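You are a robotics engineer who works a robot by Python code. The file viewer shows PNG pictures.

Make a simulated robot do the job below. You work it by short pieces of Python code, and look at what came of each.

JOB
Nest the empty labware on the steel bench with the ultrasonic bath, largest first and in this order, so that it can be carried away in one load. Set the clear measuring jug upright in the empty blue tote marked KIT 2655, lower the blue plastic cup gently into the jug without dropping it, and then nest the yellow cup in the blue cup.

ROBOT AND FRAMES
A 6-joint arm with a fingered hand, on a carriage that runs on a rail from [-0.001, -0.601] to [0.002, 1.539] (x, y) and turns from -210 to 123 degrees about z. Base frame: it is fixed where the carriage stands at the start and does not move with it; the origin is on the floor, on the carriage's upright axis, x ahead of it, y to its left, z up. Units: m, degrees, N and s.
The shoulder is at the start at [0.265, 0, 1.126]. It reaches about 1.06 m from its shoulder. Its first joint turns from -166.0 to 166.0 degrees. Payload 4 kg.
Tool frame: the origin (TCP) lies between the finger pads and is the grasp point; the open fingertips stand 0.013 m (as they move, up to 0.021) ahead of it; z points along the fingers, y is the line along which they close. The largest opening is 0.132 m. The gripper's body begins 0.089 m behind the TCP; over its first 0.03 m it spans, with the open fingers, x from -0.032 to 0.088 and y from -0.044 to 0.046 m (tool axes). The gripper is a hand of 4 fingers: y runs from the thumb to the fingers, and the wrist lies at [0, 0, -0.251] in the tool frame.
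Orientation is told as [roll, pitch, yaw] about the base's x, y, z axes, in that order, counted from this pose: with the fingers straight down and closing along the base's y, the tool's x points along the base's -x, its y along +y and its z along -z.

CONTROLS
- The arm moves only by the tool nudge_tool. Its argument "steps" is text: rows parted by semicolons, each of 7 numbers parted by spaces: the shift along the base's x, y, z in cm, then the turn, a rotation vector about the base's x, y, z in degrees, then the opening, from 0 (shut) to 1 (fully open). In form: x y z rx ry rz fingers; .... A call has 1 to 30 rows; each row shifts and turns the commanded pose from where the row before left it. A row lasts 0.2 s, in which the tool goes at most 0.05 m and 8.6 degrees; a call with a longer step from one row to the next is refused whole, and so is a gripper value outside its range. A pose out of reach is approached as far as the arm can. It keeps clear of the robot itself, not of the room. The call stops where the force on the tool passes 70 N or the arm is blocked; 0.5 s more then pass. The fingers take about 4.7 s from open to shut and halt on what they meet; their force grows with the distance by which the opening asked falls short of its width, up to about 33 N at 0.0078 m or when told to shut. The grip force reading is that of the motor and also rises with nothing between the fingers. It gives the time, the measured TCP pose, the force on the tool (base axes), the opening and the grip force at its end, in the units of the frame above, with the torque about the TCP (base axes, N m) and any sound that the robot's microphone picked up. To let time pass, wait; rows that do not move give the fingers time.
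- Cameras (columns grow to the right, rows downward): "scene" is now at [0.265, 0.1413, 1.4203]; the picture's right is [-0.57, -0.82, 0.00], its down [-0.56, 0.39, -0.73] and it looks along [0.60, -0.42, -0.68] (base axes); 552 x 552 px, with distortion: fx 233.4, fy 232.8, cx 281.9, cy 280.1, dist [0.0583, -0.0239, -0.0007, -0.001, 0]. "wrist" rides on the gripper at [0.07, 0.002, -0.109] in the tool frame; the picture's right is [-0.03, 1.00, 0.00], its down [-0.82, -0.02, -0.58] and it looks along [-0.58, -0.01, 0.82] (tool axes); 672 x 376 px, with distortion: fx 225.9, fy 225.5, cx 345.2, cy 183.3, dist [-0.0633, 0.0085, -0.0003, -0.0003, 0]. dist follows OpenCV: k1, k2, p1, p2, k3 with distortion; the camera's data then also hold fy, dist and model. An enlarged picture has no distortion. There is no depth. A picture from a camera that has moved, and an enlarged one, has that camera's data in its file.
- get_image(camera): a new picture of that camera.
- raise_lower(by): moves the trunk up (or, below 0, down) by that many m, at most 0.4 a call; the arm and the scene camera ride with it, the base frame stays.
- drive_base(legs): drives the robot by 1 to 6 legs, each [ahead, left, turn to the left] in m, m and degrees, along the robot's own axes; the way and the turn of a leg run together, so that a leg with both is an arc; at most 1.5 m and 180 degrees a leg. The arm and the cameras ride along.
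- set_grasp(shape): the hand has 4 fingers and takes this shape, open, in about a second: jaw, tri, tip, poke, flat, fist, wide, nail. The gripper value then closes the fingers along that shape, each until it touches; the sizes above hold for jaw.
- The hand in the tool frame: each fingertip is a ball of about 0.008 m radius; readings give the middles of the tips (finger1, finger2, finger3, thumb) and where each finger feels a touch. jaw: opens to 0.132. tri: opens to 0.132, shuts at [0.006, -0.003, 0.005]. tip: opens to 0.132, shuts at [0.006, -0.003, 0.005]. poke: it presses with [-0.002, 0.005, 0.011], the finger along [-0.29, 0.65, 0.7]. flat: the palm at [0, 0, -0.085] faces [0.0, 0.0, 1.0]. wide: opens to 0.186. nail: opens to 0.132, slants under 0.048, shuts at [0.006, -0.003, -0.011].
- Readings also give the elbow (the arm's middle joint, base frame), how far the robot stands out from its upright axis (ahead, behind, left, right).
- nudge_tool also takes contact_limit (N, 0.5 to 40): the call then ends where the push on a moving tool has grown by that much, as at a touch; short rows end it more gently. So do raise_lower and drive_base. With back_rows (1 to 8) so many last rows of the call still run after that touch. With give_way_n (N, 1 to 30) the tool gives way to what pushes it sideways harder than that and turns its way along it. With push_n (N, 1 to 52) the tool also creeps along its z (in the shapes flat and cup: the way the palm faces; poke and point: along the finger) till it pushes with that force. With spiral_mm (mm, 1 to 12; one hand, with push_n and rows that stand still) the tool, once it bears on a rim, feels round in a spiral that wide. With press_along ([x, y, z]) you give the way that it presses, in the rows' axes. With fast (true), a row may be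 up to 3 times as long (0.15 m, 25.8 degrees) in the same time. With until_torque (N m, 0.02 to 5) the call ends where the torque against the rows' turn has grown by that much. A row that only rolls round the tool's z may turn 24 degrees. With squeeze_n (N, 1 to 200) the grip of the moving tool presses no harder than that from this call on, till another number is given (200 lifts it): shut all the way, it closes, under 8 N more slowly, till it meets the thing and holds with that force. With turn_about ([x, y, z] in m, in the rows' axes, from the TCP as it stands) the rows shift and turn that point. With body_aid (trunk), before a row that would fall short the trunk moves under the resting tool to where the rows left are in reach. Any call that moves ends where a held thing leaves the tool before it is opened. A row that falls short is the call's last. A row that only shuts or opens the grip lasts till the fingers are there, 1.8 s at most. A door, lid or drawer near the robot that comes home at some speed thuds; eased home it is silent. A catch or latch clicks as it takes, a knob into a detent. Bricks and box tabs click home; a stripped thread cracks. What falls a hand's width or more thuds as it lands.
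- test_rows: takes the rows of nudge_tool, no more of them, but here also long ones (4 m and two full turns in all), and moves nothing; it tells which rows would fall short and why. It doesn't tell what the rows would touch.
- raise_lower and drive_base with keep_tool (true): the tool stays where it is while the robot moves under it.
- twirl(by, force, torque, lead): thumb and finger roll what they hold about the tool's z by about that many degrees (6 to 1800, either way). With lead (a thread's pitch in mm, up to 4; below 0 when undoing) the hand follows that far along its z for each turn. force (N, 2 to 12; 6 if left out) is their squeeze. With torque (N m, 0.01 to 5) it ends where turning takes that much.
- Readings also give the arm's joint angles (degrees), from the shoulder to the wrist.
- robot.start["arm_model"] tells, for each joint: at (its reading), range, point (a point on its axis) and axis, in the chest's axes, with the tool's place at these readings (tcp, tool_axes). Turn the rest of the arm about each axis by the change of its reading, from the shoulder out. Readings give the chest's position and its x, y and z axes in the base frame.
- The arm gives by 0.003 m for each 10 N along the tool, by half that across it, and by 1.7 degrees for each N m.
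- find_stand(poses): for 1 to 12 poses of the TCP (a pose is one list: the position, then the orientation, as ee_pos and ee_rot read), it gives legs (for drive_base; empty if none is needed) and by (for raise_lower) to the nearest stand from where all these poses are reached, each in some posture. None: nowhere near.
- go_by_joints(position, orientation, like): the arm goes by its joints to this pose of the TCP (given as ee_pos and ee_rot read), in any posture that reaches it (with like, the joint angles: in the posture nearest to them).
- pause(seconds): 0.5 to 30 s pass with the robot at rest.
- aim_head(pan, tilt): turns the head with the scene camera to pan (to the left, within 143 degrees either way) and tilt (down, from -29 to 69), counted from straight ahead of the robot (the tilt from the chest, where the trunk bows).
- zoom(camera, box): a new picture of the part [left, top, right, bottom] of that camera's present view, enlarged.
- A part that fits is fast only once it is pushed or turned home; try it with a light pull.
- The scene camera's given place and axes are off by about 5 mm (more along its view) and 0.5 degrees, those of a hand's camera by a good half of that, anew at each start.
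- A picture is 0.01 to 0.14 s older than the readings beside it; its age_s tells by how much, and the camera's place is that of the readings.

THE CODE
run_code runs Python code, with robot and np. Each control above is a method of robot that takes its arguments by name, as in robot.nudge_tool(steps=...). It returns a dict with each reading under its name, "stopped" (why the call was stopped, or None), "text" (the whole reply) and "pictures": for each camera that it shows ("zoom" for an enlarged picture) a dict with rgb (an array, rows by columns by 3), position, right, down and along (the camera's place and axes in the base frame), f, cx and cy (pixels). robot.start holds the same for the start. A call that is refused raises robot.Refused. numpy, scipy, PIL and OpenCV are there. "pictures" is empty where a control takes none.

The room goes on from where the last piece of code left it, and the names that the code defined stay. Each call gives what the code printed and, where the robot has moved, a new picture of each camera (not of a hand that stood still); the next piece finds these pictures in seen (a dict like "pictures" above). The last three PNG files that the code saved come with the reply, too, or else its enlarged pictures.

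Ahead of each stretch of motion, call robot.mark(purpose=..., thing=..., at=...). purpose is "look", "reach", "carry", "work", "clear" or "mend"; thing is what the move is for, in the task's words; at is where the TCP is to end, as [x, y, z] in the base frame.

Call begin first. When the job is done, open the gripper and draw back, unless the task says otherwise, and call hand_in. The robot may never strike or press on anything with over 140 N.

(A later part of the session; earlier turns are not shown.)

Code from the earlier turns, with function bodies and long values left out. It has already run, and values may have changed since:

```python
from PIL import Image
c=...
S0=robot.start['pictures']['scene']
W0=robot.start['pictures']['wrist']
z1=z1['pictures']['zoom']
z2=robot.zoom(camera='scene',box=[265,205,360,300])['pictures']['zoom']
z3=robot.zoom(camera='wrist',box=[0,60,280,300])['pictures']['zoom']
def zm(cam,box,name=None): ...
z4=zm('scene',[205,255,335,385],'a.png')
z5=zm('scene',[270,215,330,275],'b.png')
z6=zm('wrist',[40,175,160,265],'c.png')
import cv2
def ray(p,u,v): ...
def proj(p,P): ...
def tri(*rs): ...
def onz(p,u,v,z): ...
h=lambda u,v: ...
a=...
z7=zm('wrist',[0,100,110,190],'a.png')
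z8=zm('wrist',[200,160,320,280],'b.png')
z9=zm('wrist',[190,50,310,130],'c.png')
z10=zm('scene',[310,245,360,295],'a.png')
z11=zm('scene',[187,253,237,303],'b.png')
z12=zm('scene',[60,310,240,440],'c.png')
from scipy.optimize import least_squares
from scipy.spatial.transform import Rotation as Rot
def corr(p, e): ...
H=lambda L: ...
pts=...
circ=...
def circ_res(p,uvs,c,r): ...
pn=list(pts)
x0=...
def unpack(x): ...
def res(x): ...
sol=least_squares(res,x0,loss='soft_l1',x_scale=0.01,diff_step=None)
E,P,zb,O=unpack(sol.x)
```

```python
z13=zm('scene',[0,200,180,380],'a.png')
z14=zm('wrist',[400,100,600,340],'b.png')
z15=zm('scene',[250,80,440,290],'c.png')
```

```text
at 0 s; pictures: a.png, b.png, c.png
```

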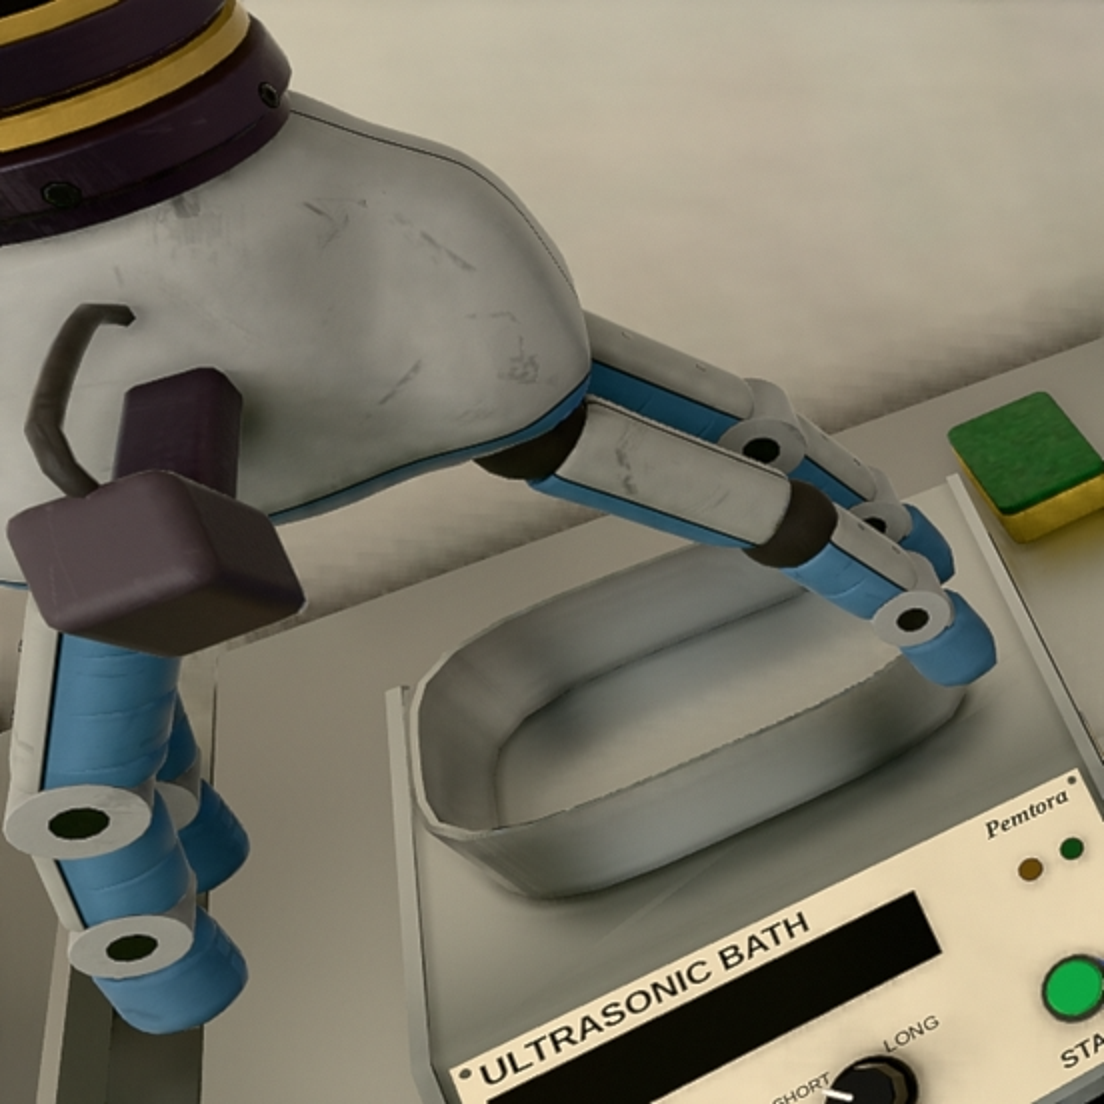

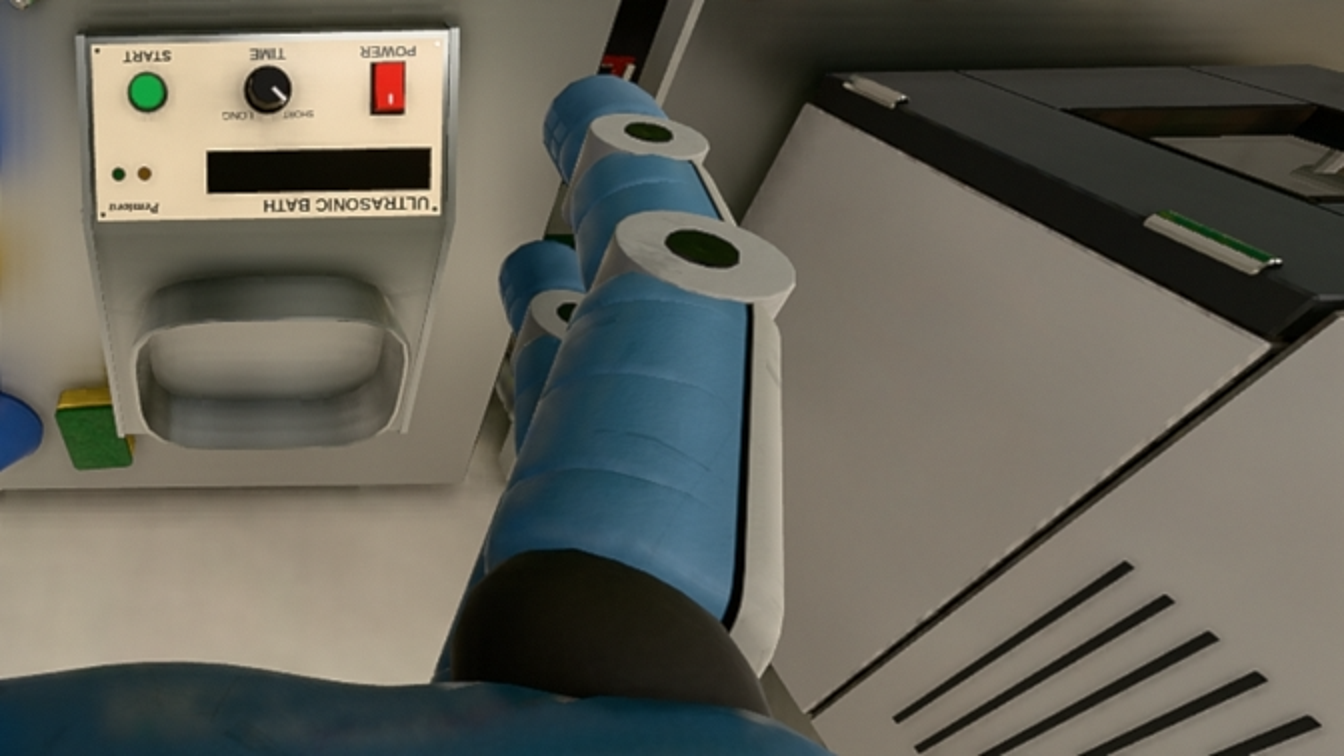

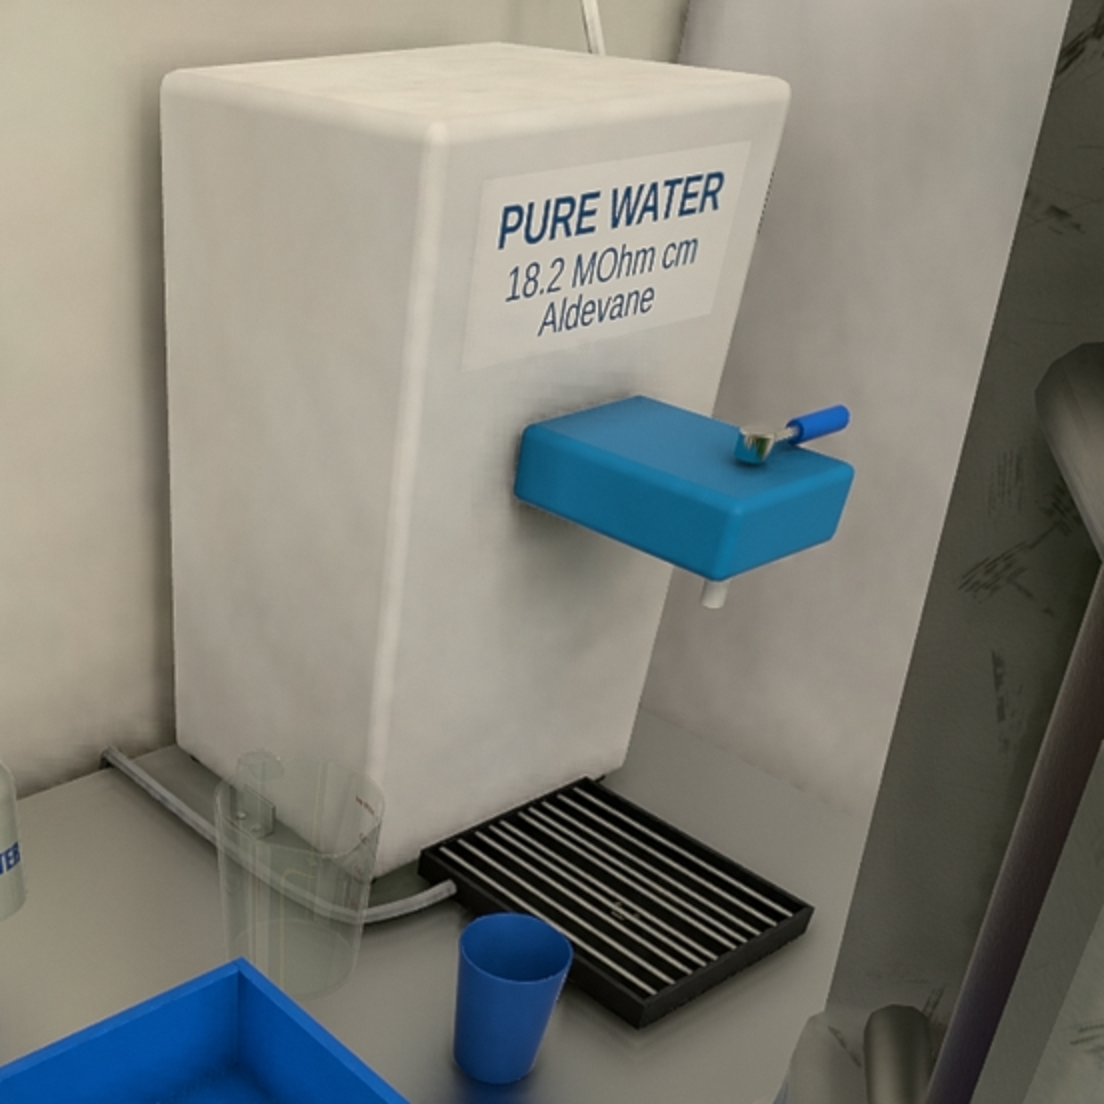

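```python
C=lambda p:corr(p,E[p['cam']])
R0=np.diag([-1.,1,-1])
def Rtool(rpy): return Rot.from_euler('xyz',rpy,degrees=True).as_matrix()@R0
tcp0=np.array(robot.start['ee_pos']);Rt0=Rtool(robot.start['ee_rot'])
T=lambda P_:Rt0.T@(P_-tcp0)
print('f1 dip',T(tri(ray(C(z13),*h(132,948)),ray(C(z14),*h(648,132)))[0]))
print('f1 pip',T(tri(ray(C(z13),*h(79,822)),ray(C(z14),*h(702,248)))[0]))
def onplane(p,uv,P0,n):
    o,d=ray(p,*uv);return o+d*((P0-o)@n)/(d@n)
for nm,p,uv,xt in [('dip',z13,(132,948),.027),('dipL',z13,(69,950),.027),('dipR',z13,(193,945),.027),('pip',z13,(79,822),.028),('pipL',z13,(5,828),.028),('pipR',z13,(153,815),.028),('tdip',z13,(912,619),.027),('tpip',z13,(795,525),.018),('tbase',z13,(525,425),.018),('f3pip',z13,(762,450),-.008),('f3dip',z13,(873,524),-.009),
  ('wdip',z14,(648,132),.027),('wdipL',z14,(590,125),.027),('wdipR',z14,(708,146),.027),('wpip',z14,(702,248),.028),('wpipL',z14,(616,235),.028),('wpipR',z14,(795,275),.028)]:
    print(nm,T(onplane(C(p),h(*uv),tcp0+Rt0[:,0]*xt,Rt0[:,0])))
# dispenser
c=onz(C(z15),*h(372,880),zb+.008);print('disp corner',c, onz(C(z15),*h(178,745),zb+.008),onz(C(z15),*h(622,765),zb+.008))
ex=np.array([1.,0,0]);ey=np.array([0,1.,0])
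print('top',onplane(C(z15),h(437,122),c,ex))
a=onplane(C(z15),h(516,497),c,ex);print('spout',a,onplane(C(z15),h(524,428),c,ex),onplane(C(z15),h(718,580),a,ey),onplane(C(z15),h(735,500),a,ey))
print('tray',onz(C(z15),*h(638,1027),zb),onz(C(z15),*h(418,873),zb))
print('handle',tri(ray(C(z5),*h(335,178)),ray(C(z6),*h(750,600))))
for zz in (.93,.94): print(zz,onz(C(z5),*h(335,178),zz),onz(C(z5),*h(395,262),zz),onz(C(z6),*h(750,600),zz))
print('spout',onz(C(z5),*h(610,540),O['J'][2]),onz(C(z6),*h(435,235),O['J'][2]))
print('bottle',onz(C(z1),160,172,zb))
print('bath back',tri(ray(C(z13),*h(953,478)),ray(C(z8),*h(997,522))))
```

```text
Traceback (most recent call last):
  File "code7", line 7, in <module>
    print('f1 dip',T(tri(ray(C(z13),*h(132,948)),ray(C(z14),*h(648,132)))[0]))
                             ~^^^^^
  File "code7", line 2, in <lambda>
    C=lambda p:corr(p,E[p['cam']])
                        ~^^^^^^^
KeyError: 'cam'
at 0 s; pictures: none, as the robot has not moved
```

```python
z13['cam']='s';z15['cam']='s';z14['cam']='w'
def zm(cam,box,name=None):
    p=robot.zoom(camera=cam,box=[int(round(b)) for b in box])['pictures']['zoom'];p['cam']=cam[0]
    if name: Image.fromarray(p['rgb']).resize((p['rgb'].shape[1]*2,p['rgb'].shape[0]*2),Image.BICUBIC).save(name)
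    return p
print('f1 dip',T(tri(ray(C(z13),*h(132,948)),ray(C(z14),*h(648,132)))[0]))
print('f1 pip',T(tri(ray(C(z13),*h(79,822)),ray(C(z14),*h(702,248)))[0]))
def onplane(p,uv,P0,n):
    o,d=ray(p,*uv);return o+d*((P0-o)@n)/(d@n)
for nm,p,uv,xt in [('dip',z13,(132,948),.027),('dipL',z13,(69,950),.027),('dipR',z13,(193,945),.027),('pip',z13,(79,822),.028),('pipL',z13,(5,828),.028),('pipR',z13,(153,815),.028),('tdip',z13,(912,619),.027),('tpip',z13,(795,525),.018),('tbase',z13,(525,425),.018),('f3pip',z13,(762,450),-.008),('f3dip',z13,(873,524),-.009),
  ('wdip',z14,(648,132),.027),('wdipL',z14,(590,125),.027),('wdipR',z14,(708,146),.027),('wpip',z14,(702,248),.028),('wpipL',z14,(616,235),.028),('wpipR',z14,(795,275),.028)]:
    print(nm,T(onplane(C(p),h(*uv),tcp0+Rt0[:,0]*xt,Rt0[:,0])))
c=onz(C(z15),*h(372,880),zb+.008);print('disp corner',c, onz(C(z15),*h(178,745),zb+.008),onz(C(z15),*h(622,765),zb+.008))
ex=np.array([1.,0,0]);ey=np.array([0,1.,0])
print('top',onplane(C(z15),h(437,122),c,ex))
a=onplane(C(z15),h(516,497),c,ex);print('spout',a,onplane(C(z15),h(524,428),c,ex),onplane(C(z15),h(718,580),a,ey),onplane(C(z15),h(735,500),a,ey))
print('tray',onz(C(z15),*h(638,1027),zb),onz(C(z15),*h(418,873),zb))
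print('handle',tri(ray(C(z5),*h(335,178)),ray(C(z6),*h(750,600))))
for zz in (.93,.94): print(zz,onz(C(z5),*h(335,178),zz),onz(C(z5),*h(395,262),zz),onz(C(z6),*h(750,600),zz))
print('spout',onz(C(z5),*h(610,540),O['J'][2]),onz(C(z6),*h(435,235),O['J'][2]))
print('bottle',onz(C(z1),160,172,zb))
print('bath back',tri(ray(C(z13),*h(953,478)),ray(C(z8),*h(997,522))))
```

```text
f1 dip [ 0.0248  0.0685 -0.0149]
f1 pip [ 0.0255  0.0567 -0.0476]
dip [ 0.027   0.0669 -0.0166]
dipL [ 0.027   0.0728 -0.022 ]
dipR [ 0.027   0.0608 -0.0113]
pip [ 0.028   0.0551 -0.0489]
pipL [ 0.028   0.0623 -0.0533]
pipR [ 0.028   0.0475 -0.0444]
tdip [ 0.027 -0.073 -0.017]
tpip [ 0.018  -0.0619 -0.0463]
tbase [ 0.018  -0.0327 -0.0893]
f3pip [-0.008  -0.0613 -0.0493]
f3dip [-0.009  -0.0734 -0.0183]
wdip [ 0.027   0.0654 -0.02  ]
wdipL [ 0.027   0.0581 -0.0171]
wdipR [ 0.027   0.0712 -0.0251]
wpip [ 0.028   0.0538 -0.0516]
wpipL [ 0.028   0.0459 -0.0488]
wpipR [ 0.028   0.0602 -0.0568]
disp corner [ 0.8846 -0.4551  0.8118] [ 1.1571 -0.4475  0.8118] [ 0.8876 -0.7611  0.8118]
top [ 0.8846 -0.4467  1.3176]
spout [ 0.8846 -0.5566  1.0966] [ 0.8846 -0.5538  1.1425] [ 0.7113 -0.5566  1.0971] [ 0.7146 -0.5566  1.1444]
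tray [ 0.6416 -0.5016  0.8038] [ 0.8779 -0.5007  0.8038]
handle (array([ 0.9371, -0.3698,  0.9336]), [0.0004, 0.0004])
0.93 [ 0.9428 -0.3739  0.93  ] [ 0.907  -0.3634  0.93  ] [ 0.941  -0.3756  0.93  ]
0.94 [ 0.929  -0.3635  0.94  ] [ 0.894  -0.3532  0.94  ] [ 0.9281 -0.3574  0.94  ]
spout [ 0.78   -0.3179  0.9477] [ 0.7756 -0.3237  0.9477]
bottle [ 1.0538 -0.1866  0.8038]
bath back (array([0.9694, 0.1388, 0.8914]), [0.0005, 0.0005])
at 0 s; pictures: none, as the robot has not moved
```

```python
from scipy.spatial.transform import Slerp
from scipy.interpolate import CubicSpline
cmd={'p':tcp0.copy(),'R':Rot.from_euler('xyz',robot.start['ee_rot'],degrees=True),'g':1.0}
def eul(r,p,y): return Rot.from_euler('xyz',[r,p,y],degrees=True)
def bez(ctrl,t):
    Pn=[np.array(c_,float) for c_ in ctrl]
    while len(Pn)>1: Pn=[(1-t)*a+t*b for a,b in zip(Pn[:-1],Pn[1:])]
    return Pn[0]
def plan(p,R=None,g=None,via=(),vmax=.042,n=None,rspan=(0,1),gspan=(0,1)):
    R=cmd['R'] if R is None else R; g=cmd['g'] if g is None else g
    ts=np.linspace(0,1,201);Q=np.array([bez([cmd['p'],*via,p],t) for t in ts])
    s=np.r_[0,np.cumsum(np.linalg.norm(np.diff(Q,axis=0),axis=1))];L=s[-1]
    rv=(R*cmd['R'].inv()).as_rotvec();ang=np.degrees(np.linalg.norm(rv))/(rspan[1]-rspan[0])
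    if n is None: n=int(max(2,np.ceil(1.34*L/vmax),np.ceil(1.34*ang/7.5)))
    u=(np.arange(n)+.5)/n;v=np.minimum(1,np.minimum(u,1-u)/.25);f=np.cumsum(v)/v.sum()
    out=[]
    for fi in f:
        pp=np.array([np.interp(fi*L,s,Q[:,k]) for k in range(3)]) if L>1e-9 else Q[0]
        fr=np.clip((fi-rspan[0])/(rspan[1]-rspan[0]),0,1);fg=np.clip((fi-gspan[0])/(gspan[1]-gspan[0]),0,1)
        out.append((pp,Rot.from_rotvec(rv*fr)*cmd['R'],cmd['g']+(g-cmd['g'])*fg))
    return out
def rows(path):
    p,R=cmd['p'],cmd['R'];o=[]
    for pp,RR,g in path:
        d=(pp-p)*100;r=np.degrees((RR*R.inv()).as_rotvec());o.append(' '.join('%.4f'%a for a in (*d,*r,min(1,max(0,g)))));p,R=pp,RR
    return '; '.join(o)
last=None
def go(path,**kw):
    global last
    r=robot.nudge_tool(steps=rows(path),**kw);last=r
    cmd['p'],cmd['R'],cmd['g']=path[-1][0].copy(),path[-1][1],path[-1][2]
    if r['stopped']:
        cmd['p']=np.array(r['ee_pos']);cmd['R']=eul(*r['ee_rot'])
    print('stopped:',r['stopped']);print('\n'.join(l for l in r['text'].split('\n') if not l.startswith(('chest','head','stands','trunk','robot x','elbow'))))
    return r
pth=plan([.843,-.338,1.015],eul(0,0,-17),1,via=[[.80,-.28,1.10]])
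print(len(pth),robot.test_rows(steps=rows(pth))['text'])
```

```text
21 every row is in reach
fingertips at the last pose, as now bent (base frame): [[0.847, -0.262, 1.011], [0.882, -0.273, 1.011], [0.838, -0.414, 1.011], [0.804, -0.404, 1.011]]
at 0 s; pictures: scene, wrist
```

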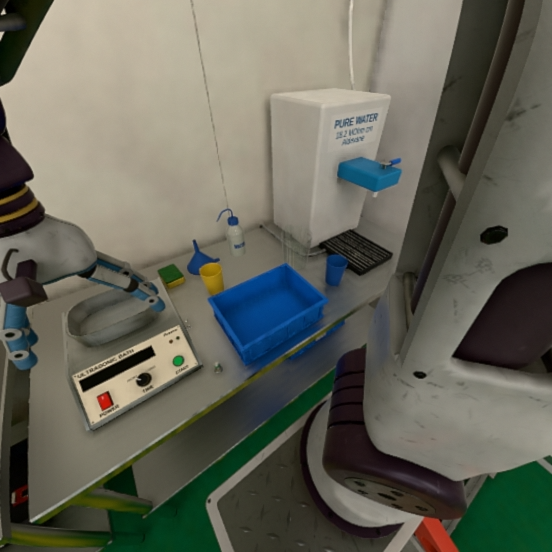

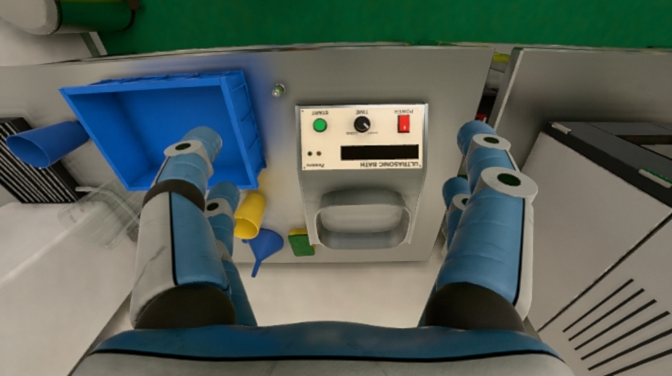

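```python
robot.mark(purpose='reach',thing='clear measuring jug',at=[.848,-.343,.935])
r=go(pth)
W1=r['pictures']['wrist'];W1['cam']='w';S1=r['pictures']['scene'];S1['cam']='s'
print(S1['position'],r['chest position'])
def circle(c,r_,n=60):
    th=np.linspace(0,2*np.pi,n,endpoint=False);return np.stack([c[0]+r_*np.cos(th),c[1]+r_*np.sin(th),np.full(n,c[2])],1)
def show(p,name,sets=(),k=2):
    im=cv2.resize(np.ascontiguousarray(p['rgb']),None,fx=k,fy=k,interpolation=cv2.INTER_CUBIC)
    for Pn in sets:
        for u,v in proj(C(p),Pn):
            if abs(u)<5000 and abs(v)<5000: cv2.circle(im,(int(round((u+.5)*k-.5)),int(round((v+.5)*k-.5))),1,(255,0,0),-1)
    Image.fromarray(im).save(name)
y1=zm('wrist',[200,20,490,190]);show(y1,'a.png',[circle(O['J'][:3],O['J'][3])])
y2=zm('scene',[250,170,350,270],'b.png')
```

```text
stopped: None
clock: 4.5
ee_pos: [0.8438, -0.3384, 1.016]
ee_rot: [0.3, 0.2, -16.6]
wrist_force: [-0.4, -0.3, 0.0]
torque: [0.0, 0.0, 0.02]
grip_width: 0.1317
finger_force: 0.0
shape: jaw
fingertips: [[0.0175, 0.0738, 0.0055], [-0.0182, 0.0735, 0.0045], [-0.0188, -0.0743, 0.0047], [0.0174, -0.0741, 0.0046]]
joint angles: [30.4, 43.2, 0.0, 74.6, 0.2, 62.5, -103.8]
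joints allow a turn about the tool's z of: [270.0, -70.0]
Traceback (most recent call last):
  File "code10", line 4, in <module>
    W1=r['pictures']['wrist'];W1['cam']='w';S1=r['pictures']['scene'];S1['cam']='s'
       ~~~~~~~~~~~~~^^^^^^^^^
KeyError: 'wrist'
at 4 s; pictures: scene, wrist
```

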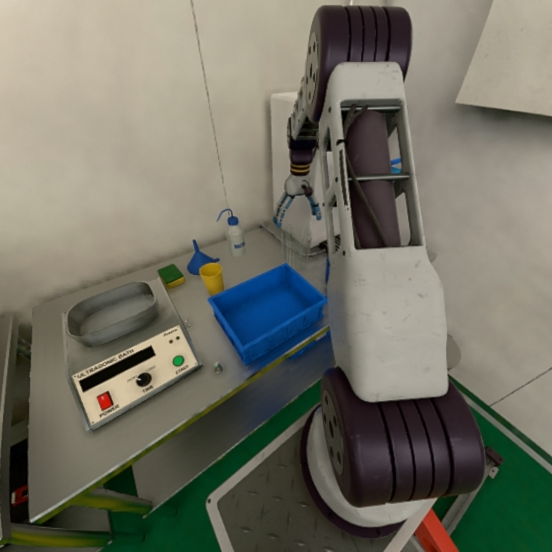

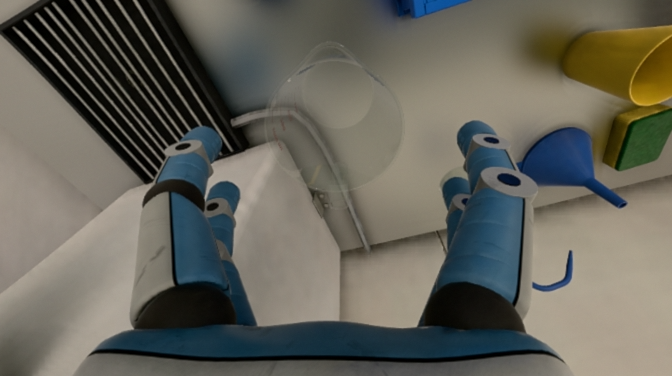

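```python
W1=seen['wrist'];W1['cam']='w';S1=seen['scene'];S1['cam']='s'
print(S1['position'],r['chest position'])
def circle(c,r_,n=60):
    th=np.linspace(0,2*np.pi,n,endpoint=False);return np.stack([c[0]+r_*np.cos(th),c[1]+r_*np.sin(th),np.full(n,c[2])],1)
def show(p,name,sets=(),k=2,gain=None):
    im=cv2.resize(np.ascontiguousarray(p['rgb']),None,fx=k,fy=k,interpolation=cv2.INTER_CUBIC)
    if gain:
        f=im.astype(np.float32);b=cv2.GaussianBlur(f,(0,0),20);im=np.clip(b+(f-b)*gain,0,255).astype(np.uint8)
    for Pn in sets:
        for u,v in proj(C(p),Pn):
            if abs(u)<5000 and abs(v)<5000: cv2.circle(im,(int(round((u+.5)*k-.5)),int(round((v+.5)*k-.5))),1,(255,0,0),-1)
    Image.fromarray(im).save(name)
y1=zm('wrist',[180,35,500,215]);show(y1,'a.png',[circle(O['J'][:3],O['J'][3])],gain=2.5)
y2=zm('wrist',[380,0,490,60],'b.png')
y3=zm('wrist',[500,15,672,215],'c.png')
```

```text
[0.265  0.1412 1.4202] [0.2662, -0.0003, 1.1257]
at 4 s; pictures: a.png, b.png, c.png
```

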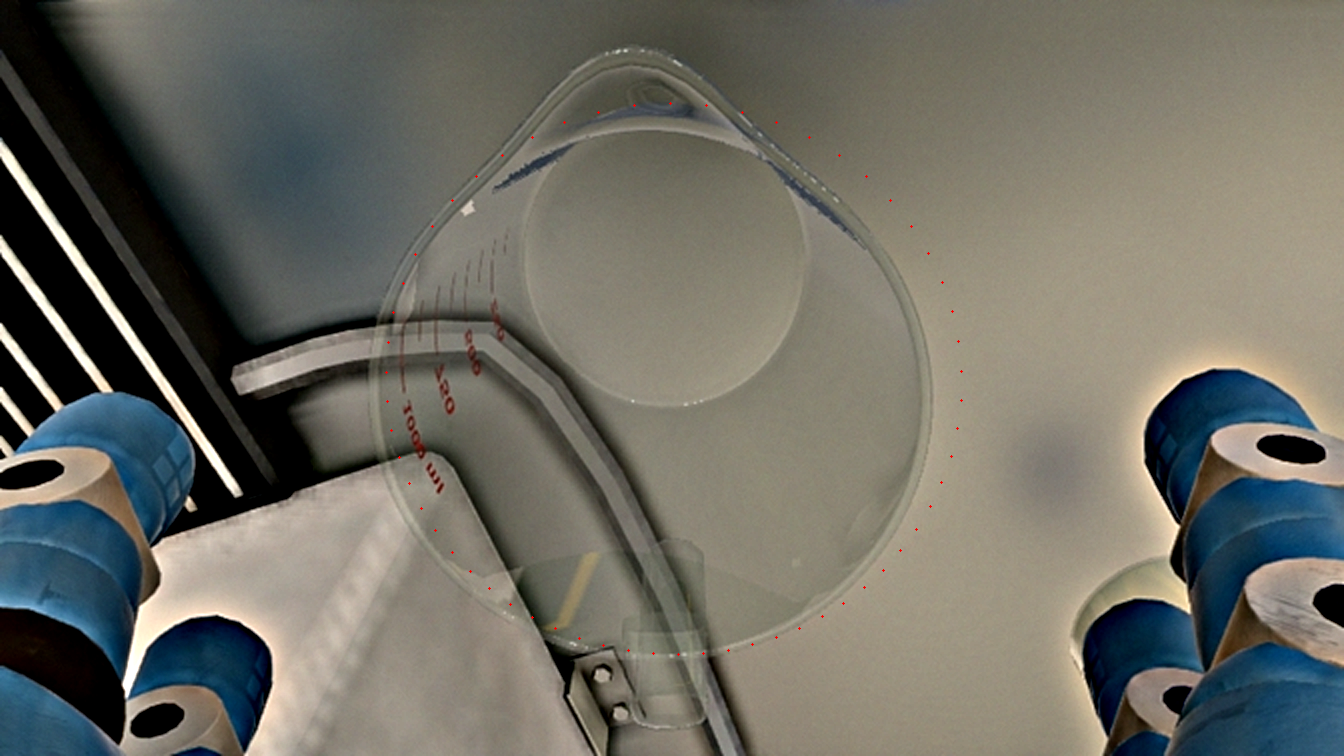

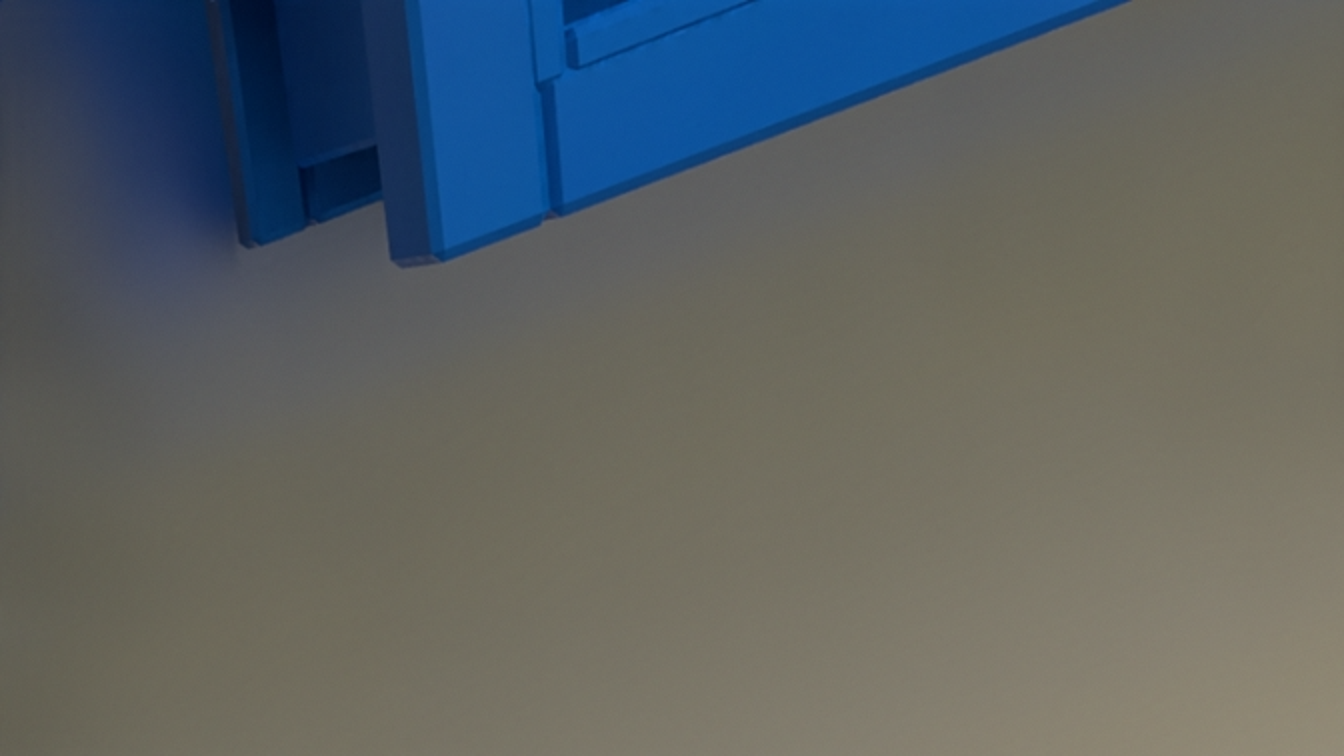

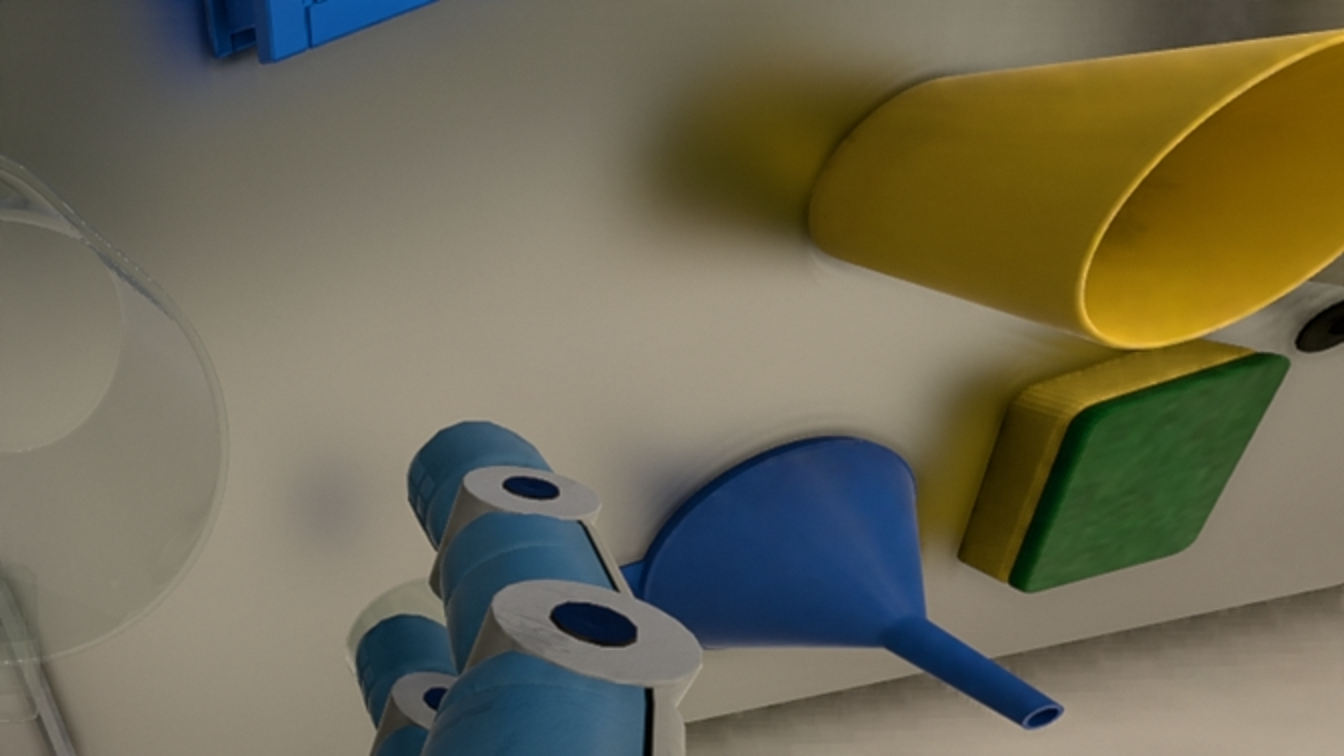

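```python
pts['tFR'].append((y2,h(436,262)));pts['fun'].append((y3,h(1042,716)))
circ['Jtop'].append((y1,H([(370,400),(378,315),(402,255),(385,487),(430,560),(490,612),(580,648),(670,658),(760,643),(840,595),(900,520),(932,410),(920,320),(885,252)])))
circ['Ytop'].append((y3,H([(1078,300),(1095,238),(1150,162),(1230,95),(1310,48),(1100,340),(1140,349),(1220,330),(1300,287)])))
circ['Ybot'].append((y3,H([(809,215),(822,167),(860,122),(905,92)])))
circ['Jflo']=[(y1,H([(524,260),(545,180),(600,137),(660,129),(740,147),(795,205),(808,265),(785,345),(735,391),(665,406),(590,385),(540,328)]))]
def res(x):
    rf=x[-1];x=x[:-1]
    E,P,zb,O=unpack(x);r=[];sg=0.0008
    r+=list(E['s']/np.array([.004,.004,.007,.007,.007,.007]));r+=list(E['w']/np.array([.002,.002,.004,.004,.004,.004]))
    for k in pn:
        for p,uv in pts[k]:
            r+=list((proj(corr(p,E[p['cam']]),P[k])[0]-uv)/p['f']/sg/1.5)
    zt=np.mean([P[k][2] for k in pn if k[0]=='t'])
    r+=[(P[k][2]-zt)/.0005 for k in pn if k[0]=='t']+[(P['bNL'][2]-zb)/.002]
    for k,L in circ.items():
        o=O[k[0]]
        c,rr=((o[0],o[1],o[2]),o[3]) if 'top' in k else ((o[0],o[1],zb+.001),o[4]) if 'bot' in k else ((o[0],o[1],zb+.004),rf)
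        for p,uvs in L: r+=list(np.array(circ_res(corr(p,E[p['cam']]),uvs,c,rr))/sg/2)
    return np.array(r)
sol=least_squares(res,np.r_[sol.x,.046],loss='soft_l1',x_scale=0.01)
E,P,zb,O=unpack(sol.x[:-1]);print(sol.cost,len(sol.fun));print(E);print(P);print(zb,O,sol.x[-1]);print(np.round(sol.fun,1))
sp=onz(C(y1),*h(635,46),O['J'][2]);hd=onz(C(y1),*h(670,725),O['J'][2]-.012);print(sp,hd,np.degrees(np.arctan2(*(hd-sp)[[1,0]])))
print('disp corner',onz(C(y1),*h(432,450),zb+.008))
```

```text
48.443238627828634 196
{'s': array([ 0.0015, -0.0037, -0.0013, -0.01  ,  0.0108,  0.0077]), 'w': array([ 0.0003, -0.0005,  0.0016, -0.0014,  0.0038, -0.0019])}
{'tFR': array([ 0.7891, -0.255 ,  0.887 ]), 'tFL': array([0.7896, 0.0445, 0.8869]), 'tNL': array([0.5705, 0.0447, 0.8869]), 'tNR': array([ 0.5702, -0.2546,  0.8868]), 'bNL': array([0.5734, 0.0409, 0.8001]), 'pin': array([0.6102, 0.1047, 0.833 ]), 'sc1': array([0.6476, 0.149 , 0.8222]), 'sc2': array([0.7449, 0.1489, 0.8781]), 'br1': array([ 1.0395, -0.4422,  0.8252]), 'br2': array([ 0.9978, -0.4435,  0.8246]), 'fun': array([ 1.0605, -0.0257,  0.9209])}
0.7978901255666716 {'B': array([ 0.6813, -0.4001,  0.8983,  0.0366,  0.0289]), 'Y': array([ 0.898 , -0.0151,  0.8974,  0.037 ,  0.0296]), 'J': array([ 0.8508, -0.3493,  0.942 ,  0.06  ,  0.0505])} 0.04814999286828779
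[ 0.4 -0.9 -0.2 -1.4  1.5  1.1  0.2 -0.2  0.4 -0.3  1.  -0.5  0.4 -0.1
  0.6  0.4 -0.2 -0.2 -0.1 -0.5  0.1 -0.3 -0.2  0.2 -0.2  0.1 -0.4 -0.1
 -0.1 -0.1  0.6  0.7  0.1  0.4  0.1 -0.2  0.1 -0.1  0.1 -0.3  0.2 -0.1
  0.1 -0.3  0.2 -0.2  0.2  0.7 -0.   0.4  0.1  0.2 -0.   0.1  0.   0.5
 -0.   0.5 -0.  -0.1  0.2 -0.  -0.1 -0.1  1.1 -0.1 -0.1 -0.2 -0.1 -0.1
  0.2 -0.2  0.2 -0.2 -0.2  0.   0.1 -0.3  0.3  0.4  1.   0.1 -0.7 -0.8
  0.7 -0.7  1.2  0.  -0.4  0.4  0.  -0.   0.1  0.1 -0.2 -0.4 -0.2 -0.9
  1.   0.2  0.1  0.3  0.   0.1  0.  -0.  -0.  -0.1  0.1 -0.1 -0.2  0.
  0.4  0.4 -0.9 -0.9 -0.4  0.3  0.1 -0.4  0.7  0.3 -0.4 -1.1  0.6  0.6
  0.3 -0.1 -0.3 -0.6  0.4  0.3 -0.   0.5 -0.5 -0.6 -0.3  1.4  0.4 -2.6
 -1.1  1.1 -0.2 -0.3 -0.3 -0.1  0.1  0.1  0.4  0.4  0.4 -0.6 -0.2 -1.7
  1.2  0.2  2.1 -0.1 -0.7 -0.1  0.1 -0.   0.3  1.2  0.8 -0.2  1.7  0.2
 -1.4 -1.6 -1.4 -0.6  2.6  2.6  0.2  0.7  1.1 -0.5 -1.1 -0.3  0.2 -0.2
 -0.2  0.2 -0.5 -1.3  3.9  9.8  4.6 -0.9 -1.7 -1.5 -0.1  2.  -0.2 -0.5]
[ 0.7821 -0.3278  0.942 ] [ 0.9391 -0.3754  0.93  ] -16.883203184491972
disp corner [ 0.8827 -0.4543  0.8059]
at 4 s; pictures: none, as the robot has not moved
```

```python
gj=np.array([.8503,-.3488,.929])
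robot.mark(purpose='reach',thing='clear measuring jug',at=gj.tolist())
r=go(plan(gj,via=[[.850,-.3488,.99],[.8503,-.3488,.97]],n=7))
if not r['stopped'] and np.linalg.norm(r['wrist_force'])<2:
    r=go([(gj,cmd['R'],g) for g in (.88,0,0)],squeeze_n=12)
```

```text
stopped: None
clock: 6.3
ee_pos: [0.8518, -0.3488, 0.9285]
ee_rot: [0.2, 0.2, -17.2]
wrist_force: [0.0, 0.0, 0.2]
torque: [0.03, 0.0, -0.01]
grip_width: 0.1317
finger_force: 0.1
shape: jaw
fingertips: [[0.0175, 0.0738, 0.0055], [-0.0182, 0.0735, 0.0045], [-0.0188, -0.0743, 0.0047], [0.0174, -0.0741, 0.0046]]
joint angles: [30.8, 50.5, 0.0, 74.7, 0.2, 55.0, -103.7]
joints allow a turn about the tool's z of: [270.0, -60.0]
stopped: None
clock: 8.2
ee_pos: [0.8517, -0.3487, 0.9286]
ee_rot: [0.3, 0.1, -17.2]
wrist_force: [0.3, 1.1, 0.0]
mean force: [-0.03, 0.16, 0.03]
torque: [0.02, -0.05, 0.01]
grip_width: 0.11
finger_force: 11.6
shape: jaw
fingertips: [[0.0181, 0.0609, 0.0063], [-0.0184, 0.0612, 0.0057], [-0.0173, -0.0597, 0.0065], [0.0182, -0.061, 0.0054]]
touch: [[0.0165, 0.0553, 0.0058], [-0.0175, 0.0562, 0.0066], [-0.0167, -0.054, 0.0057], [0.0174, -0.0556, -0.0161]]
joint angles: [30.8, 50.5, 0.0, 74.8, 0.3, 54.9, -103.8]
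joints allow a turn about the tool's z of: [270.0, -60.0]
at 8 s; pictures: scene, wrist
```

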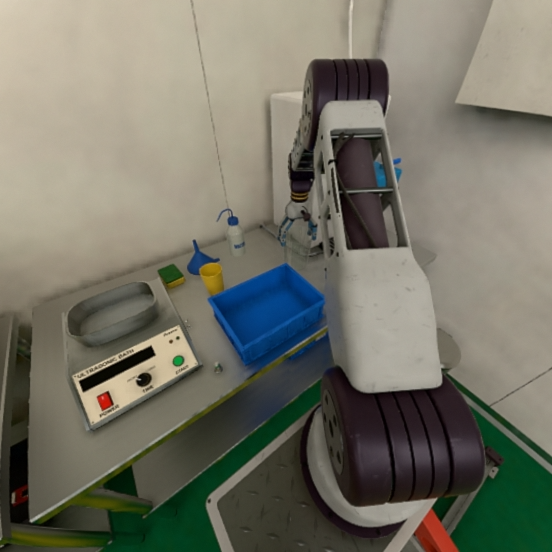

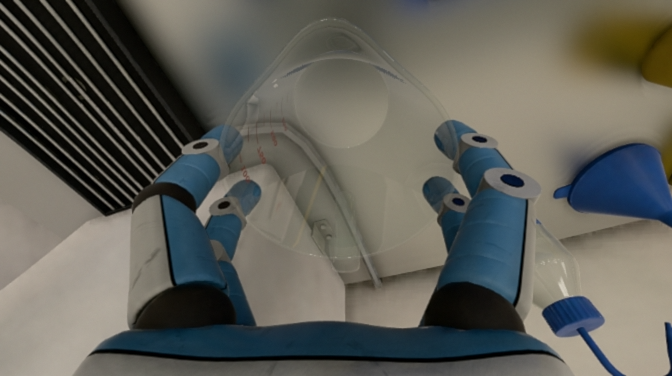

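```python
y4=zm('wrist',[110,10,570,270]);J_grip=(np.array(r['ee_pos']),Rtool(r['ee_rot']))
pj=np.array([.674,-.105,.948])
pth=plan(pj,eul(0,0,-45),0,via=[gj+[0,0,.13],gj+[0,0,.19],[.674,-.105,1.12],[.674,-.105,1.08]],rspan=(.2,.75),vmax=.036)
def tote_edge_dist(p):
    x0,x1,y0,y1=.570,.790,-.255,.045
    inside=min(p[0]-x0,x1-p[0],p[1]-y0,y1-p[1])
    return inside-.013 if inside>0 else np.hypot(max(x0-p[0],0,p[0]-x1),max(y0-p[1],0,p[1]-y1))
ok=True
for p_,R_,g_ in pth:
    d=tote_edge_dist(p_);hh=p_[2]-.129-.889;print(p_,round(d,3),round(hh,3))
    if hh<.015 and d<.075: ok=False
print(ok)
if ok:
    robot.mark(purpose='carry',thing='clear measuring jug',at=[.674,-.105,.933])
    r=go(pth)
```

```text
[ 0.8503 -0.3488  0.9327] 0.112 -0.085
[ 0.8503 -0.3488  0.9439] 0.111 -0.074
[ 0.85   -0.3484  0.9626] 0.111 -0.055
[ 0.8487 -0.3465  0.9886] 0.109 -0.029
[ 0.8434 -0.3393  1.0209] 0.1 0.003
[ 0.8317 -0.3231  1.05  ] 0.08 0.032
[ 0.8149 -0.2999  1.0707] 0.051 0.053
[ 0.7956 -0.2731  1.0836] 0.019 0.066
[ 0.7752 -0.245   1.0906] -0.003 0.073
[ 0.7545 -0.2163  1.0929] 0.023 0.075
[ 0.7338 -0.1877  1.0904] 0.043 0.072
[ 0.7136 -0.1597  1.0823] 0.063 0.064
[ 0.6951 -0.1342  1.0662] 0.082 0.048
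[ 0.6817 -0.1156  1.0395] 0.095 0.022
[ 0.6757 -0.1074  1.0076] 0.093 -0.01
[ 0.6743 -0.1054  0.9816] 0.091 -0.036
[ 0.674  -0.105   0.9629] 0.091 -0.055
[ 0.674  -0.105   0.9517] 0.091 -0.066
[ 0.674 -0.105  0.948] 0.091 -0.07
True
stopped: None
clock: 12.4
ee_pos: [0.674, -0.1057, 0.9477]
ee_rot: [0.2, 0.0, -45.0]
wrist_force: [0.0, 0.0, -1.3]
torque: [0.02, -0.02, 0.02]
grip_width: 0.1091
finger_force: 12.7
shape: jaw
fingertips: [[0.0181, 0.0609, 0.0063], [-0.0184, 0.0612, 0.0057], [-0.0173, -0.0597, 0.0065], [0.0182, -0.061, 0.0054]]
touch: [[0.0165, 0.056, 0.0062], [-0.0174, 0.0561, 0.0061], [-0.0175, -0.0537, 0.0058], [0.0176, -0.0566, -0.0157]]
joint angles: [14.6, 22.2, 0.0, 127.3, 0.4, 30.4, -60.0]
joints allow a turn about the tool's z of: [230.0, -110.0]
at 12 s; pictures: scene, wrist, 027_zoom.png
```

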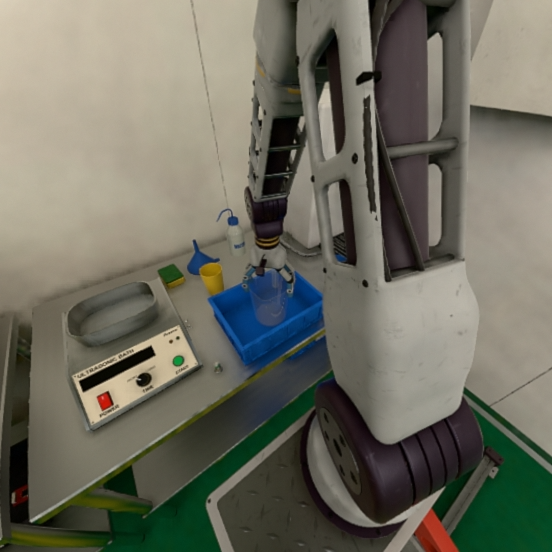

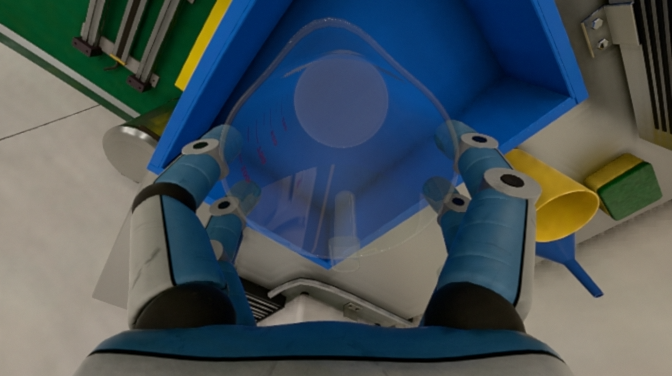

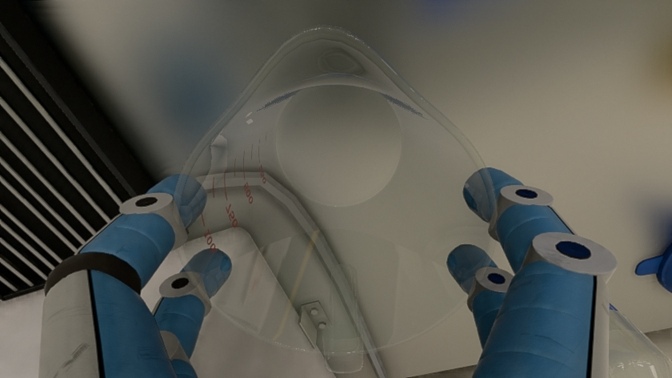

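```python
def line(p,n,R=None,g=None):
    R=cmd['R'] if R is None else R; g=cmd['g'] if g is None else g
    rv=(R*cmd['R'].inv()).as_rotvec()
    return [(cmd['p']+(np.array(p)-cmd['p'])*(i+1)/n,Rot.from_rotvec(rv*(i+1)/n)*cmd['R'],g) for i in range(n)]
robot.mark(purpose='carry',thing='clear measuring jug',at=[.674,-.105,.932])
r=go([(np.array([.674,-.105,z]),cmd['R'],0) for z in (.943,.939,.936,.934,.932,.930,.928)],contact_limit=2.5)
```

```text
stopped: stopped in row 7: the force on the tool changed by as much as was asked; the commanded pose now lies on the row's line, as far along as the tool got
clock: 14.3
ee_pos: [0.6736, -0.1057, 0.9319]
ee_rot: [0.2, 0.0, -45.0]
wrist_force: [-0.4, -0.6, -0.1]
torque: [0.02, 0.0, -0.01]
grip_width: 0.1091
finger_force: 11.7
shape: jaw
fingertips: [[0.0181, 0.0609, 0.0063], [-0.0184, 0.0612, 0.0057], [-0.0173, -0.0597, 0.0065], [0.0182, -0.061, 0.0054]]
touch: [[0.0178, 0.0563, 0.0059], [-0.0165, 0.0559, 0.0061], [-0.017, -0.0544, 0.0052], [0.0168, -0.0561, -0.0168]]
joint angles: [14.6, 24.0, 0.0, 127.8, 0.4, 28.1, -60.0]
joints allow a turn about the tool's z of: [230.0, -110.0]
stopped in row 7: the force on the tool changed by as much as was asked; the commanded pose now lies on the row's line, as far along as the tool got
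at 14 s; pictures: scene, wrist
```

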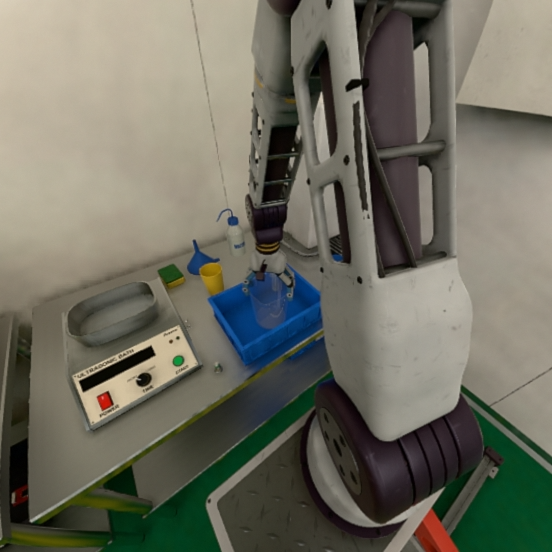

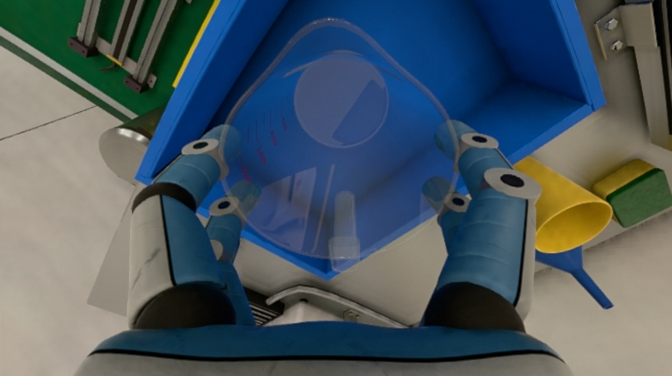

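```python
y5=zm('wrist',[110,10,570,270]);J_set=(np.array(r['ee_pos']),Rtool(r['ee_rot']))
robot.mark(purpose='clear',thing='clear measuring jug',at=[.674,-.106,1.0])
r=go([(cmd['p'],cmd['R'],1.0)])
if r['grip_width']>.128:
    yaw=-45;uy=np.array([-np.sin(np.radians(yaw)),np.cos(np.radians(yaw)),0]);ux=np.array([np.cos(np.radians(yaw)),np.sin(np.radians(yaw)),0]);uz=np.array([0,0,1.])
    Bc=np.array([.681,-.399,.90])
    hv=Bc+uy*.022+uz*.06
    p0=cmd['p'].copy()
    pth=plan(hv,eul(8,0,yaw),.47,via=[p0+[0,0,.09],p0+[0,0,.12],hv+[0,.02,.07]],rspan=(.25,1),gspan=(.2,.85),vmax=.036)
    print(np.array([np.r_[a,g] for a,_,g in pth]))
    print('tool z',Rtool([8,0,yaw])[:,2],uy)
    t=robot.test_rows(steps=rows(pth))['text'];print(t)
    if t.startswith('every'):
        robot.mark(purpose='reach',thing='blue plastic cup',at=(Bc+uy*.03-uz*.005).tolist())
        r=go(pth)
```

```text
stopped: None
clock: 15.9
ee_pos: [0.6736, -0.1058, 0.9321]
ee_rot: [0.2, 0.0, -45.0]
wrist_force: [0.0, -0.3, -0.3]
mean force: [-0.06, 0.03, -0.14]
torque: [0.01, -0.01, -0.02]
grip_width: 0.131
finger_force: 0.0
shape: jaw
fingertips: [[0.0174, 0.0741, 0.0042], [-0.0182, 0.074, 0.0061], [-0.0175, -0.0735, 0.005], [0.019, -0.0738, 0.0049]]
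joint angles: [14.6, 24.0, 0.0, 127.8, 0.4, 28.1, -60.0]
joints allow a turn about the tool's z of: [230.0, -110.0]
[[ 0.6736 -0.1057  0.9368  1.    ]
 [ 0.6736 -0.1059  0.9515  1.    ]
 [ 0.6738 -0.1083  0.9758  1.    ]
 [ 0.6752 -0.1242  1.0056  0.9868]
 [ 0.6779 -0.1544  1.0208  0.9096]
 [ 0.6808 -0.1882  1.0257  0.8325]
 [ 0.6838 -0.2223  1.0254  0.7554]
 [ 0.6867 -0.2563  1.0216  0.6783]
 [ 0.6895 -0.2898  1.015   0.6011]
 [ 0.6922 -0.3226  1.0052  0.524 ]
 [ 0.6947 -0.3537  0.9911  0.47  ]
 [ 0.6961 -0.3732  0.9765  0.47  ]
 [ 0.6965 -0.3817  0.9646  0.47  ]
 [ 0.6966 -0.3834  0.96    0.47  ]]
tool z [ 0.0984  0.0984 -0.9903] [0.7071 0.7071 0.    ]
every row is in reach
fingertips at the last pose, as now bent (base frame): [[0.736, -0.318, 0.966], [0.762, -0.344, 0.965], [0.658, -0.447, 0.946], [0.632, -0.421, 0.946]]
stopped: None
clock: 19.1
ee_pos: [0.6978, -0.3833, 0.9592]
ee_rot: [7.9, 0.1, -45.1]
wrist_force: [-0.1, 0.1, -0.2]
torque: [0.0, 0.0, 0.0]
grip_width: 0.0625
finger_force: 0.0
shape: jaw
fingertips: [[0.0174, 0.0387, 0.0051], [-0.0173, 0.0386, 0.005], [-0.0176, -0.0376, 0.0049], [0.0189, -0.0388, 0.0054]]
joint angles: [44.9, 36.1, 0.0, 98.5, 11.0, 46.1, -97.5]
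joints allow a turn about the tool's z of: [270.0, -70.0]
at 19 s; pictures: scene, wrist, 032_zoom.png
```

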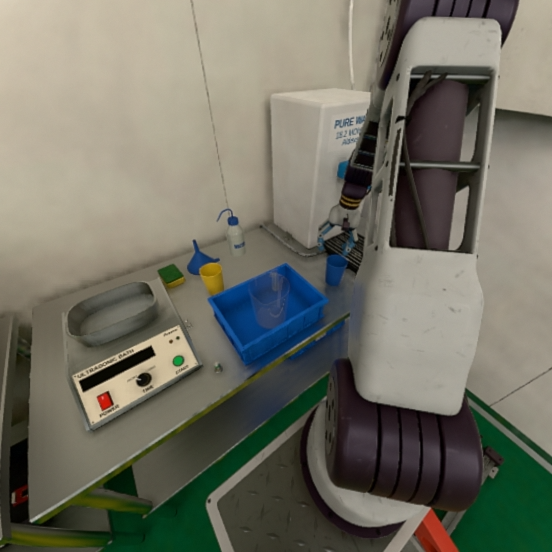

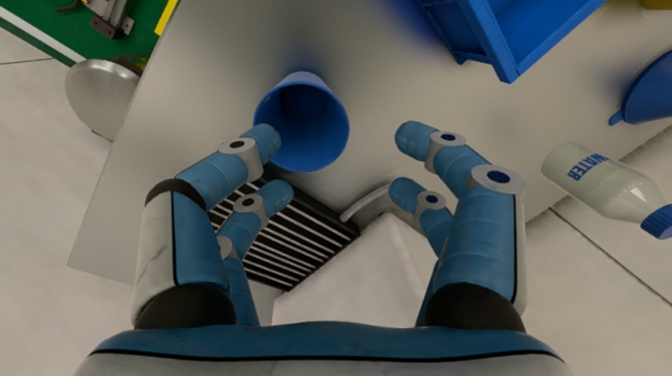

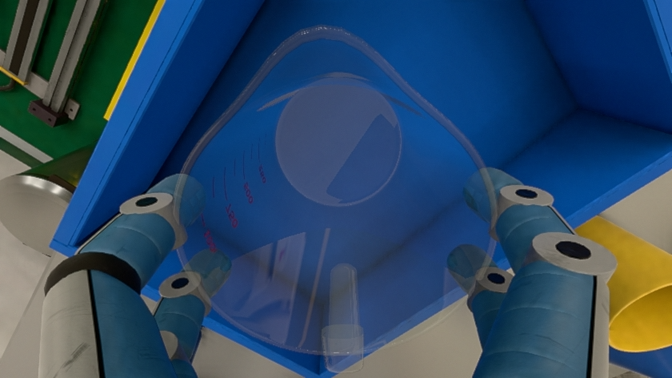

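```python
def pose(r): return np.array(r['ee_pos']),Rtool(r['ee_rot'])
PB=pose(r)
w1=zm('wrist',[130,50,550,250],'a.png')
s1=zm('scene',[305,205,385,290],'b.png')
w2=zm('wrist',[205,65,405,180]);show(w2,'c.png',[circle(O['B'][:3],O['B'][3])])
```

```text
at 19 s; pictures: a.png, b.png, c.png
```

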